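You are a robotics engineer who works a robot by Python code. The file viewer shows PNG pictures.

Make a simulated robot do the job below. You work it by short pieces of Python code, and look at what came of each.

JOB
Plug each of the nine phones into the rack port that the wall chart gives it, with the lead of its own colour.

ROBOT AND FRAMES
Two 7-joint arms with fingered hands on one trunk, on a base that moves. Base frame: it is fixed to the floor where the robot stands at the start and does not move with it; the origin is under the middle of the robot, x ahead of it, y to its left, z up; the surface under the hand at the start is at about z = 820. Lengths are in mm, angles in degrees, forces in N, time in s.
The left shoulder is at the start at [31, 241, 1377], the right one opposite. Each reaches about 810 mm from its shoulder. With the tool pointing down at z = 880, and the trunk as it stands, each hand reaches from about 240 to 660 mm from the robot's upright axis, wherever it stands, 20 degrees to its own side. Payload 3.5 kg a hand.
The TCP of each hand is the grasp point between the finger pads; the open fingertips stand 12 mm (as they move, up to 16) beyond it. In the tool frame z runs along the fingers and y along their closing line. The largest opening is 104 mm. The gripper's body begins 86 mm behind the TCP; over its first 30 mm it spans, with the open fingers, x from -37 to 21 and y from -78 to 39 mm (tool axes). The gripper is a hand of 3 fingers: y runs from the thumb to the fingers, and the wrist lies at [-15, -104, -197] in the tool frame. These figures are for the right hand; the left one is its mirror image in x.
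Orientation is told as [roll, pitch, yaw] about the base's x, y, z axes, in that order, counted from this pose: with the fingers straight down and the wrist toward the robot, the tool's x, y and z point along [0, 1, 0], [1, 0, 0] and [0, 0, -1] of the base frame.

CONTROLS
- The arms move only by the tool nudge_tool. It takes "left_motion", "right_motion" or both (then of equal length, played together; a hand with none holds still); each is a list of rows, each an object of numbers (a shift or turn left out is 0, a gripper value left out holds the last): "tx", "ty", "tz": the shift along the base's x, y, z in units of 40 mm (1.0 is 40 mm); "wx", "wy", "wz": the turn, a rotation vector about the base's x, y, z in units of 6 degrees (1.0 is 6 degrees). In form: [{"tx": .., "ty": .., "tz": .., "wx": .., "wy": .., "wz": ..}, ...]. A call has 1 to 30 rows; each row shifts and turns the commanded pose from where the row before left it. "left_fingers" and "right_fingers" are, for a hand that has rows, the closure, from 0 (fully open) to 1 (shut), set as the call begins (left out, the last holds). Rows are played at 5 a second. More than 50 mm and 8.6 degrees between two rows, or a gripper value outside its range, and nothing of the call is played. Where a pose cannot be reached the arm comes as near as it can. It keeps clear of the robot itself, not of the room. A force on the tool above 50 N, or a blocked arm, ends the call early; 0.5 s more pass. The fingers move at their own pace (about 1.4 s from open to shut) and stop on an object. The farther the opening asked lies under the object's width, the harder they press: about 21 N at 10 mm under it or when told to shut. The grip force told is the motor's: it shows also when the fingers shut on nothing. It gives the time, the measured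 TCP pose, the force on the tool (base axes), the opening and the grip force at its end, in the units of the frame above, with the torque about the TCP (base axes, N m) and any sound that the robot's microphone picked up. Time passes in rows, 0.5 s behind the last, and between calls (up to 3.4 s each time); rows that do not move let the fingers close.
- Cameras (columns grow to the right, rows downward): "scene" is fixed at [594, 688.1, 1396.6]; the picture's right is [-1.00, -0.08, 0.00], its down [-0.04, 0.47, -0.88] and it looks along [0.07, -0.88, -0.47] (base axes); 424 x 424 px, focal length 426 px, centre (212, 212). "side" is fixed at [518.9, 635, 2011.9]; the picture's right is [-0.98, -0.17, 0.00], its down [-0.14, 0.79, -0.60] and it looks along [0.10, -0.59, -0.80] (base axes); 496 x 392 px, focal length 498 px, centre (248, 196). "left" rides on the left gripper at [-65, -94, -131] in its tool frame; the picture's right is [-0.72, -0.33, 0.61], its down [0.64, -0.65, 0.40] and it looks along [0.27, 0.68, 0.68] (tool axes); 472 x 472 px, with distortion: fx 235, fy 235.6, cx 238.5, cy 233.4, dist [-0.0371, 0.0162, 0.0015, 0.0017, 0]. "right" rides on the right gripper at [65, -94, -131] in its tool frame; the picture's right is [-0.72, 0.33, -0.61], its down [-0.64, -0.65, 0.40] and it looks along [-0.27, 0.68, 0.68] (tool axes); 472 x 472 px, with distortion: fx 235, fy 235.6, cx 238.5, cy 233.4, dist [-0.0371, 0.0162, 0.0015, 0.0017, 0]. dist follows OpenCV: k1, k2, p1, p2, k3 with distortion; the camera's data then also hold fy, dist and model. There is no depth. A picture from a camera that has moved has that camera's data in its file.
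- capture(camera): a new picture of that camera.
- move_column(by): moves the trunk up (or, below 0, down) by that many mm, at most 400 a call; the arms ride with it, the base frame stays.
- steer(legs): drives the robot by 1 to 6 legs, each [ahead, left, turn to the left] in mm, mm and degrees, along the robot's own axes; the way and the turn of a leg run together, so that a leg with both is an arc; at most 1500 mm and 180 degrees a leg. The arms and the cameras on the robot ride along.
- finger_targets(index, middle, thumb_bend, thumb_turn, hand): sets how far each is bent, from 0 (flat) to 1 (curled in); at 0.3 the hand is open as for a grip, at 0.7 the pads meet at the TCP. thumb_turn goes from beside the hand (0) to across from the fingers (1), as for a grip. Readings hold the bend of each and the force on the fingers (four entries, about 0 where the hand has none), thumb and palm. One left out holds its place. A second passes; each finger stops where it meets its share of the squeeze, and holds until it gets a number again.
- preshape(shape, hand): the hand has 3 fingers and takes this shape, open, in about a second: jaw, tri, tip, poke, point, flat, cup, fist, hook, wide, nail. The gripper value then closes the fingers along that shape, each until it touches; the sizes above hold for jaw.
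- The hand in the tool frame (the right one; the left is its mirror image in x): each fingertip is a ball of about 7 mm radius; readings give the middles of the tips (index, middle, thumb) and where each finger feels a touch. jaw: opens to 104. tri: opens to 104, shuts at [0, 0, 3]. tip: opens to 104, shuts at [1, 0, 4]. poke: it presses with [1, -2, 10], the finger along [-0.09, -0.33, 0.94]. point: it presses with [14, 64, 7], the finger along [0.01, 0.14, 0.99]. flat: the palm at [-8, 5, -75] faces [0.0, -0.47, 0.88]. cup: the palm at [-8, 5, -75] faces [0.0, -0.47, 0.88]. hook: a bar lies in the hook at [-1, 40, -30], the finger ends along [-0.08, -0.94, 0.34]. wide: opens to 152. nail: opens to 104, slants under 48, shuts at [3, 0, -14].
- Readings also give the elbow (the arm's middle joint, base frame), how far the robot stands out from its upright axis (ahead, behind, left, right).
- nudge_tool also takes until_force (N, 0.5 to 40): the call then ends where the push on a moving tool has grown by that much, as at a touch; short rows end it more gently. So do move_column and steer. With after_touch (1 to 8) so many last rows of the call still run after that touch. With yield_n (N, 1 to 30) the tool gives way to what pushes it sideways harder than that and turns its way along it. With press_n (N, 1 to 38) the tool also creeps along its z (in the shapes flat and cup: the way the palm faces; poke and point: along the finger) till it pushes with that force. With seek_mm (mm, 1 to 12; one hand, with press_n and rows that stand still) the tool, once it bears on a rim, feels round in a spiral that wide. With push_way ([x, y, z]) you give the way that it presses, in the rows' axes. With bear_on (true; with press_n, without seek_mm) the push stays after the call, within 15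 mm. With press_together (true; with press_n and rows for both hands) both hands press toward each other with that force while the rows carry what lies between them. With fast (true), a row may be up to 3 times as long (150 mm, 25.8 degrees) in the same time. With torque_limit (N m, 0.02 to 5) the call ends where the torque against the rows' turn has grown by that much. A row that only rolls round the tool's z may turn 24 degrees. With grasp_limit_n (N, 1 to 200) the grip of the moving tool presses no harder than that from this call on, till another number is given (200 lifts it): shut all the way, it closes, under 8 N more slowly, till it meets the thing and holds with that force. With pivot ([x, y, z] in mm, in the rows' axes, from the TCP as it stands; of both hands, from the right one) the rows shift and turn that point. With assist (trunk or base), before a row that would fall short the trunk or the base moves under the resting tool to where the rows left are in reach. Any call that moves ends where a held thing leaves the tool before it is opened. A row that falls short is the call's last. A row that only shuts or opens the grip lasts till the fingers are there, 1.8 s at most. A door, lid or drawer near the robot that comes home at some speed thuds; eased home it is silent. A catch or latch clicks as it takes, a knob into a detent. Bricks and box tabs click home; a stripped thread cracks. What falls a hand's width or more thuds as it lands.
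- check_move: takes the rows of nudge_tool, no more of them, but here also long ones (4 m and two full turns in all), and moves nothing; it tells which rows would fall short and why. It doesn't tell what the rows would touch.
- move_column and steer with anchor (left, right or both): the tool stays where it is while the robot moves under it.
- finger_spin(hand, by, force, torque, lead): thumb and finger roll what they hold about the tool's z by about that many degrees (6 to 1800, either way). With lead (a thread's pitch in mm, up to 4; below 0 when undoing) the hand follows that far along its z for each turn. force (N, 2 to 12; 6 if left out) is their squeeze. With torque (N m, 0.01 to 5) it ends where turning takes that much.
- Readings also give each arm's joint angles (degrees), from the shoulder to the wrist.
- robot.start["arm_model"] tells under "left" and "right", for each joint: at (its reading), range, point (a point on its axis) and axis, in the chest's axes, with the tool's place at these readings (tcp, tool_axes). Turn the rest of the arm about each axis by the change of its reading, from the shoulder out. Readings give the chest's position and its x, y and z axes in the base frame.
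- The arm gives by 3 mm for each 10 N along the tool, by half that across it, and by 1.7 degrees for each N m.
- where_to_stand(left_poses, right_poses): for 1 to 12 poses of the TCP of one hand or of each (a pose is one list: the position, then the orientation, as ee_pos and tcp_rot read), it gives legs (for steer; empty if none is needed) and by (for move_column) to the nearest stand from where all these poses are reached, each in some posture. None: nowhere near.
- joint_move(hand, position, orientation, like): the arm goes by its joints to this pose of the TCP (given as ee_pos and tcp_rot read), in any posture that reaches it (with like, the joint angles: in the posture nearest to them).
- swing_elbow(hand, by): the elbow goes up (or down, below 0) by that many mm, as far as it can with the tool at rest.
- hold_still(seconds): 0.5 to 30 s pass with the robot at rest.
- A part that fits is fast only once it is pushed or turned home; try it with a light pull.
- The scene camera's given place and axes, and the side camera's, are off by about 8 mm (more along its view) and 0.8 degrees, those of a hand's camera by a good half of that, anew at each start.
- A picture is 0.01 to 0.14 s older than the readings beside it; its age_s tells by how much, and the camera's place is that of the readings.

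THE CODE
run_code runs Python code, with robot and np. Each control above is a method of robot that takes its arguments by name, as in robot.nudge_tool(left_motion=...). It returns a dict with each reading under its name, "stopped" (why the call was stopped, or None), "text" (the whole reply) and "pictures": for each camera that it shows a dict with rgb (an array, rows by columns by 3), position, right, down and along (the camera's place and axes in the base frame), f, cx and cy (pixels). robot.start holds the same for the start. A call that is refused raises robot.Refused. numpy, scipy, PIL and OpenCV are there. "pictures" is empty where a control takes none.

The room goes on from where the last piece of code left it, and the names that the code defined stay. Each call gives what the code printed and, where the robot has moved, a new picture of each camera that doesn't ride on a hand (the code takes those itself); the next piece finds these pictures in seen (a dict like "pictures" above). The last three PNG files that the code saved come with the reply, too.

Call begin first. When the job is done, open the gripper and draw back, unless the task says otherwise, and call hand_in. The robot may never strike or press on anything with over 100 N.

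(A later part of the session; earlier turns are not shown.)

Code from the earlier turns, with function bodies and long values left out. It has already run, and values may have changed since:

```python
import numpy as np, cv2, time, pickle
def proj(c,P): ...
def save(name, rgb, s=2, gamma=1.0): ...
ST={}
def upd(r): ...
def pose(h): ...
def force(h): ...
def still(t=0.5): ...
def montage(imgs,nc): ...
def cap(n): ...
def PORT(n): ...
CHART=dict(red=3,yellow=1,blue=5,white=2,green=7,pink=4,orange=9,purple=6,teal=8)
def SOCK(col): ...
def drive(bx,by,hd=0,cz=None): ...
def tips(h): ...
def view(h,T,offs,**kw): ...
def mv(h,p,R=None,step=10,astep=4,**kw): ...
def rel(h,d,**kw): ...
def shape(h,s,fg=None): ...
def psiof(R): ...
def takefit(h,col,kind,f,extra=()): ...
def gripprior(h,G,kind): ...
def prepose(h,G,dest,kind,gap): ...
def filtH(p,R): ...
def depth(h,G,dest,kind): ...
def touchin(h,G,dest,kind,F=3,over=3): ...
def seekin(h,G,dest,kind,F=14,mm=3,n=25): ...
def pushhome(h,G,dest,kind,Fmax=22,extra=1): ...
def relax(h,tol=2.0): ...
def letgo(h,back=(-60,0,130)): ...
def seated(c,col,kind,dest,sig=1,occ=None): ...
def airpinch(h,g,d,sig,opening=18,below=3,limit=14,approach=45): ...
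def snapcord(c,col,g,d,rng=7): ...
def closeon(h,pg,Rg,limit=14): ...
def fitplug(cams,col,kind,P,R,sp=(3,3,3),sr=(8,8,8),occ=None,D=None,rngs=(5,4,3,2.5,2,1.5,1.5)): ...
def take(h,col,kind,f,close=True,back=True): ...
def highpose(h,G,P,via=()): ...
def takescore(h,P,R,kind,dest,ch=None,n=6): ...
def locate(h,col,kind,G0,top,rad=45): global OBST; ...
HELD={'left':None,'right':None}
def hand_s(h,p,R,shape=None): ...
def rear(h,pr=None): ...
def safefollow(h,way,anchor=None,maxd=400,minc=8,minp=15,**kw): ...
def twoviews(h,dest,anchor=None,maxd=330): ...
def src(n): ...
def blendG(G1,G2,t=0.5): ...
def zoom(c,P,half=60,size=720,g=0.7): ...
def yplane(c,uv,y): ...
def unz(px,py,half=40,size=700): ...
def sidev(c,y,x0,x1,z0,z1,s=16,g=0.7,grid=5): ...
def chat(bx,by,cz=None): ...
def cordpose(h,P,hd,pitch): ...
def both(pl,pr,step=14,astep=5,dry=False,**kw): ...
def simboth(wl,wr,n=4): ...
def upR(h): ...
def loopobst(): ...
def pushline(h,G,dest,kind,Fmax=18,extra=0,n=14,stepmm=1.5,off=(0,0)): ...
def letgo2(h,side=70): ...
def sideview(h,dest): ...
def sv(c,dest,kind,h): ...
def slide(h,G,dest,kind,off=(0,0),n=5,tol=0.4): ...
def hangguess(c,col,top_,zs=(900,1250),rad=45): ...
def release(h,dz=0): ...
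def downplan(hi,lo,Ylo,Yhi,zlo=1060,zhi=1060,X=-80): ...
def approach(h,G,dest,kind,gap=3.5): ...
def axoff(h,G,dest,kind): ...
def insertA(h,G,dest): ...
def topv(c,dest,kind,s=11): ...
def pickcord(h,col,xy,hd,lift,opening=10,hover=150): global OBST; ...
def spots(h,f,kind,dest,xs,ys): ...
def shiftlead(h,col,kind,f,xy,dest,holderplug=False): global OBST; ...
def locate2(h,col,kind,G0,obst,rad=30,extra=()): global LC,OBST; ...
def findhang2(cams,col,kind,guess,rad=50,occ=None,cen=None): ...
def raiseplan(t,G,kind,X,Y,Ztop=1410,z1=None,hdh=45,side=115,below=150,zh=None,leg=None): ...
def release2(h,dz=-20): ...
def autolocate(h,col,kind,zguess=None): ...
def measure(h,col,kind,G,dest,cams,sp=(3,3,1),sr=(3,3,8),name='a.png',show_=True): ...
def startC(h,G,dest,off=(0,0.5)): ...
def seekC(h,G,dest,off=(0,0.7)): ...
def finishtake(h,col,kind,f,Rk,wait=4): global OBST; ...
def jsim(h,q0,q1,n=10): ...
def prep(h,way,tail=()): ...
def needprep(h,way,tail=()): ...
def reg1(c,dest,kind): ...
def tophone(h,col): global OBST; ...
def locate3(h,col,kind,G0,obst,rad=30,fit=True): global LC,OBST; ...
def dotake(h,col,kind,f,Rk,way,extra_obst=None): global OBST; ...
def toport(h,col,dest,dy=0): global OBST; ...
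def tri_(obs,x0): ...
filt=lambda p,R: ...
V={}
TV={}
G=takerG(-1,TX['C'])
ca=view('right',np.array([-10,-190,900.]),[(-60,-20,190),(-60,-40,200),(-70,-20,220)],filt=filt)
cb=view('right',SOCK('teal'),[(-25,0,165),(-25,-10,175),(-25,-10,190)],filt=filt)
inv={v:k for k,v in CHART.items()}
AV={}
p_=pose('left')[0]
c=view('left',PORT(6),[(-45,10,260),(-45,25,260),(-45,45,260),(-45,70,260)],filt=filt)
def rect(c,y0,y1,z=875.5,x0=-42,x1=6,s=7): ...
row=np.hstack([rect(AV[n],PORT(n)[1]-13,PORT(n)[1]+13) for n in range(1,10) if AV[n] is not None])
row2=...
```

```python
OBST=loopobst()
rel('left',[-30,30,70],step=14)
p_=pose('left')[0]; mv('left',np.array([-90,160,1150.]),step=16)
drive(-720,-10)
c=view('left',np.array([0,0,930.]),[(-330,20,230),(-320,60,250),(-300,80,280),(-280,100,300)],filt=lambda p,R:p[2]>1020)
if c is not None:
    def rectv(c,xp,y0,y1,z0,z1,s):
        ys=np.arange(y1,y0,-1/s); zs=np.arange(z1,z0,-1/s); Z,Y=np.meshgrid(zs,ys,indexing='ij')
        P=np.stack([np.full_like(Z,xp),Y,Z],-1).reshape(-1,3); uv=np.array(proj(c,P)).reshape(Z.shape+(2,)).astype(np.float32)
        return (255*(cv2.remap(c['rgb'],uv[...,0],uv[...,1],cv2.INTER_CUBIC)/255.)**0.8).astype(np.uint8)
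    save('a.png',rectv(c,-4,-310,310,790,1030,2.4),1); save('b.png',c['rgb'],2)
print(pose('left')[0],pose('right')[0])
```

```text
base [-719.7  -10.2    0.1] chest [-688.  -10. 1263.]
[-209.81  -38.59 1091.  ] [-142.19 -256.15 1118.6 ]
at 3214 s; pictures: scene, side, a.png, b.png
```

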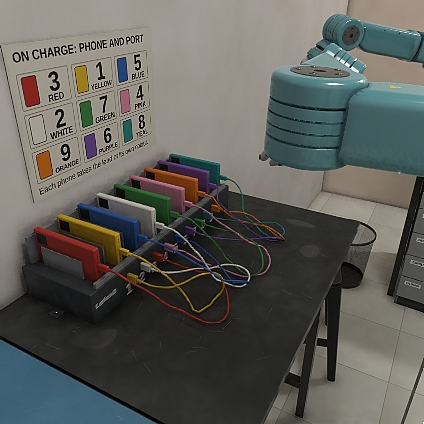

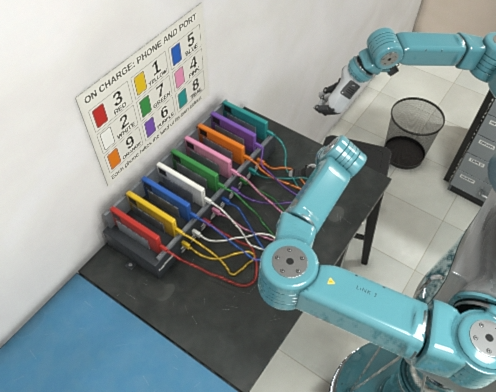

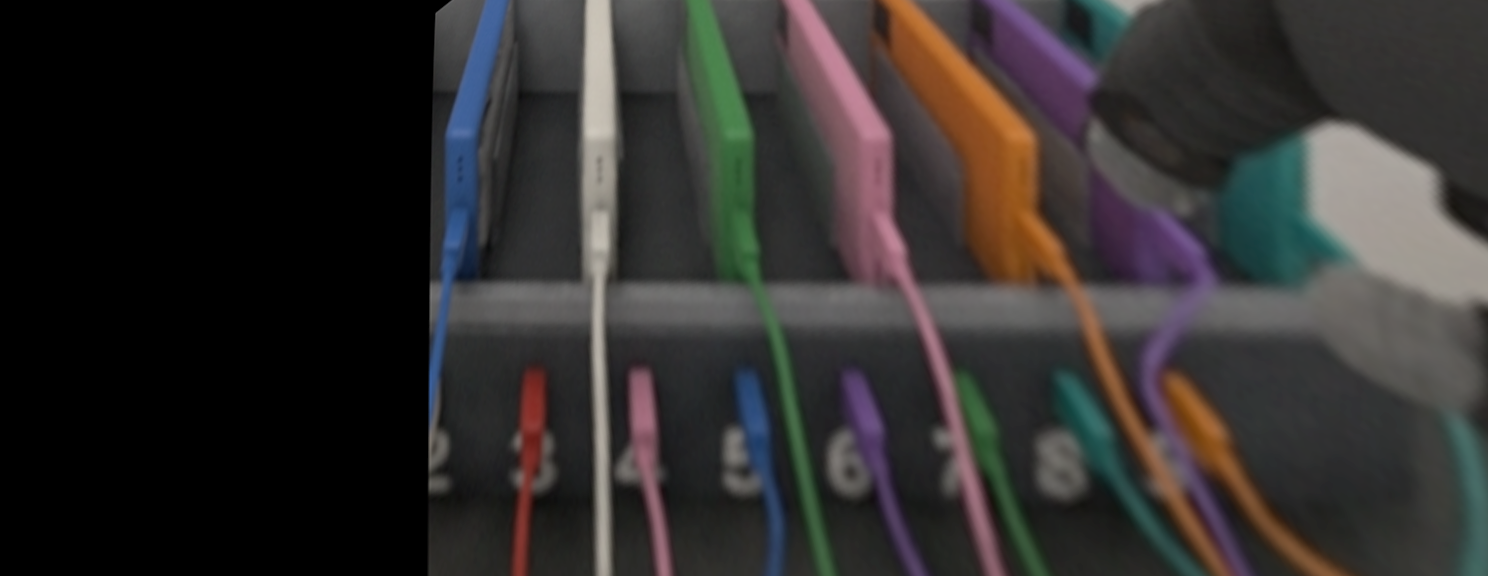

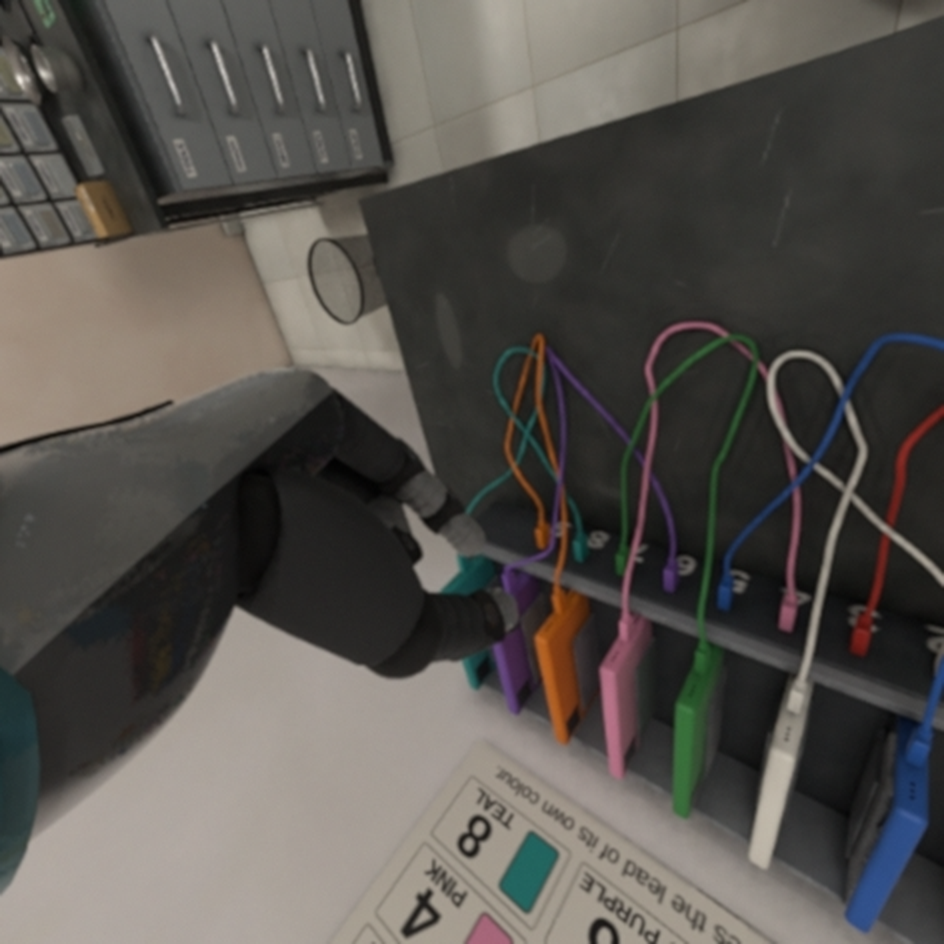

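```python
OBST=loopobst()
mv('left',np.array([-230,200,1150.]),step=16); mv('right',np.array([-230,-290,1150.]),step=16)
shape('left','jaw',0.0); shape('right','jaw',0.0); still(3)
print(pose('left')[0],pose('right')[0],ST['left_grip_width'],ST['right_grip_width'],force('left').round(1),force('right').round(1),ST.get('heard'))
cs=cap('scene'); save('a.png',cv2.resize(cs['rgb'][30:340,0:310],(1085,1085),interpolation=cv2.INTER_CUBIC),1)
```

```text
[-231.39  200.42 1150.6 ] [-230.09 -288.02 1151.3 ] 98.5 103.0 [ 0.  -0.8  0.8] [ 0.2 -0.1  0.4] snap
at 3226 s; pictures: scene, side, a.png
```

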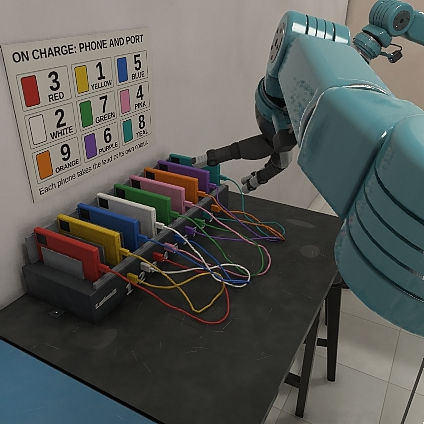

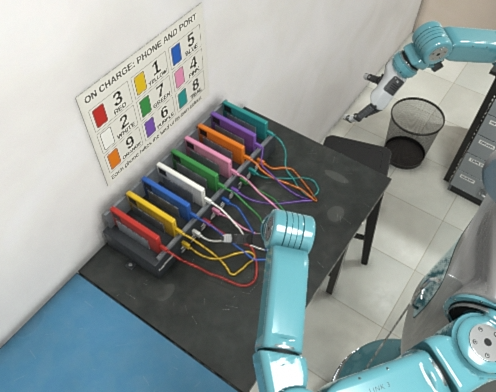

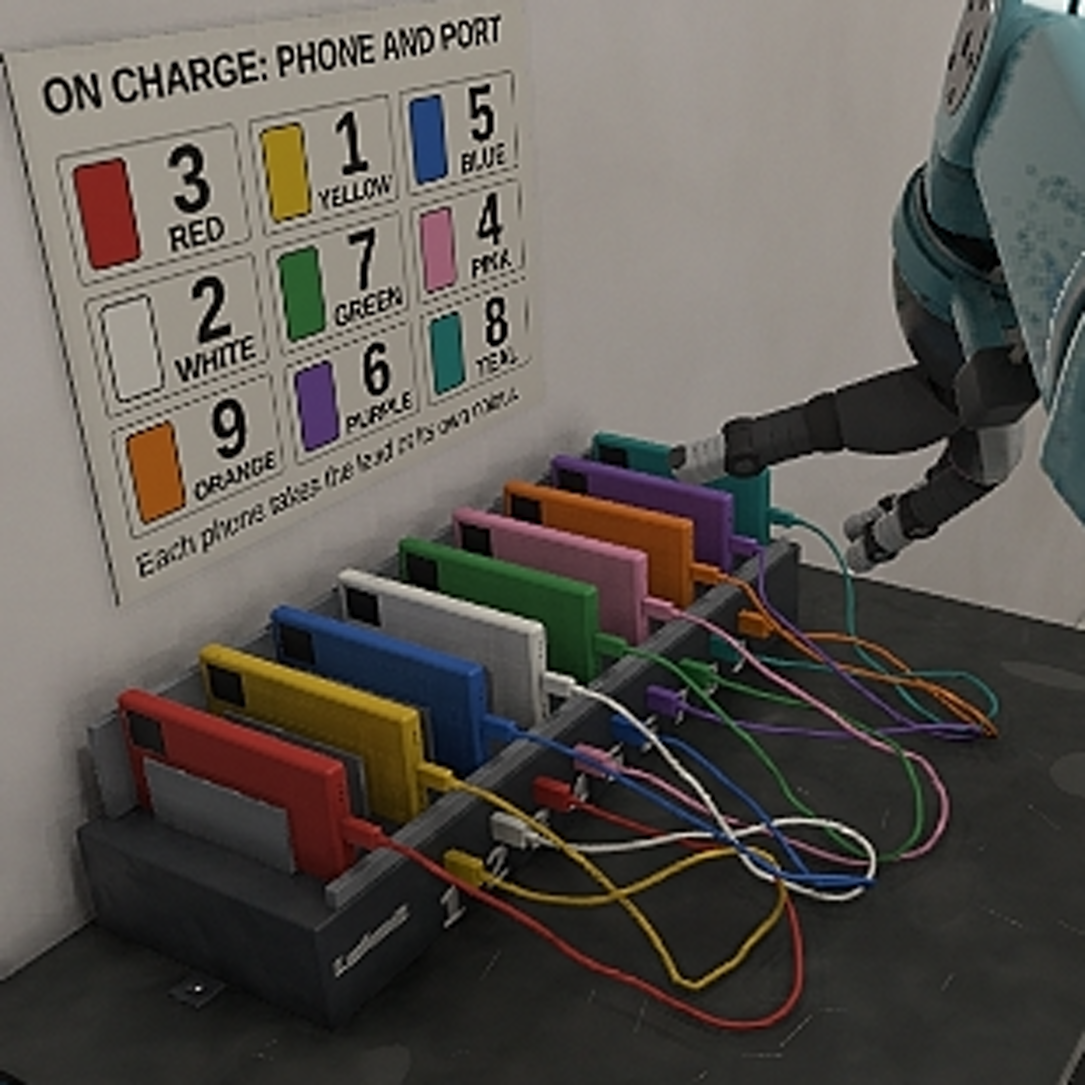

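```python
print('heard' in ST['text'] or 'snap' in ST['text'])
import dis; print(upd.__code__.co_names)
r=robot.hold_still(seconds=2); print(r.get('heard'), 'heard' in r)
print(tips('left').round(),tips('right').round())
```

```text
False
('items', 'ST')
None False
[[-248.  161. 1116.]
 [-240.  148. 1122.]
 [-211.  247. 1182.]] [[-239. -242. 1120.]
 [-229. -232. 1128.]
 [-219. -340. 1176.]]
at 3228 s; pictures: scene, side
```

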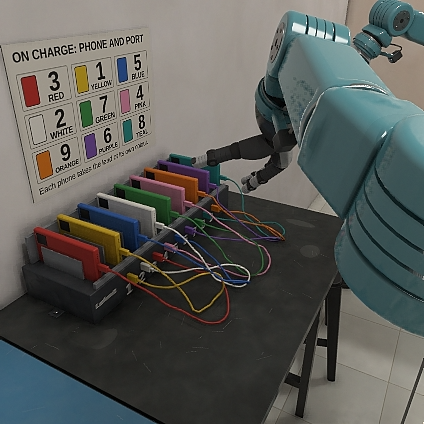

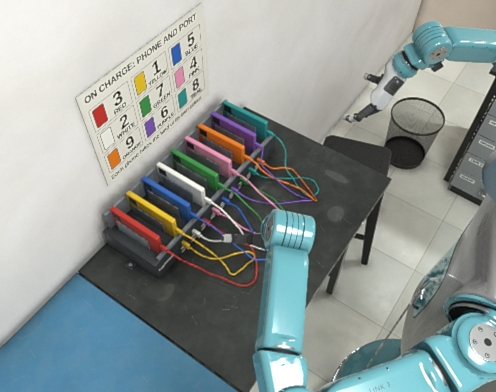

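Request:
hand_in()

```text
Handed in.
```

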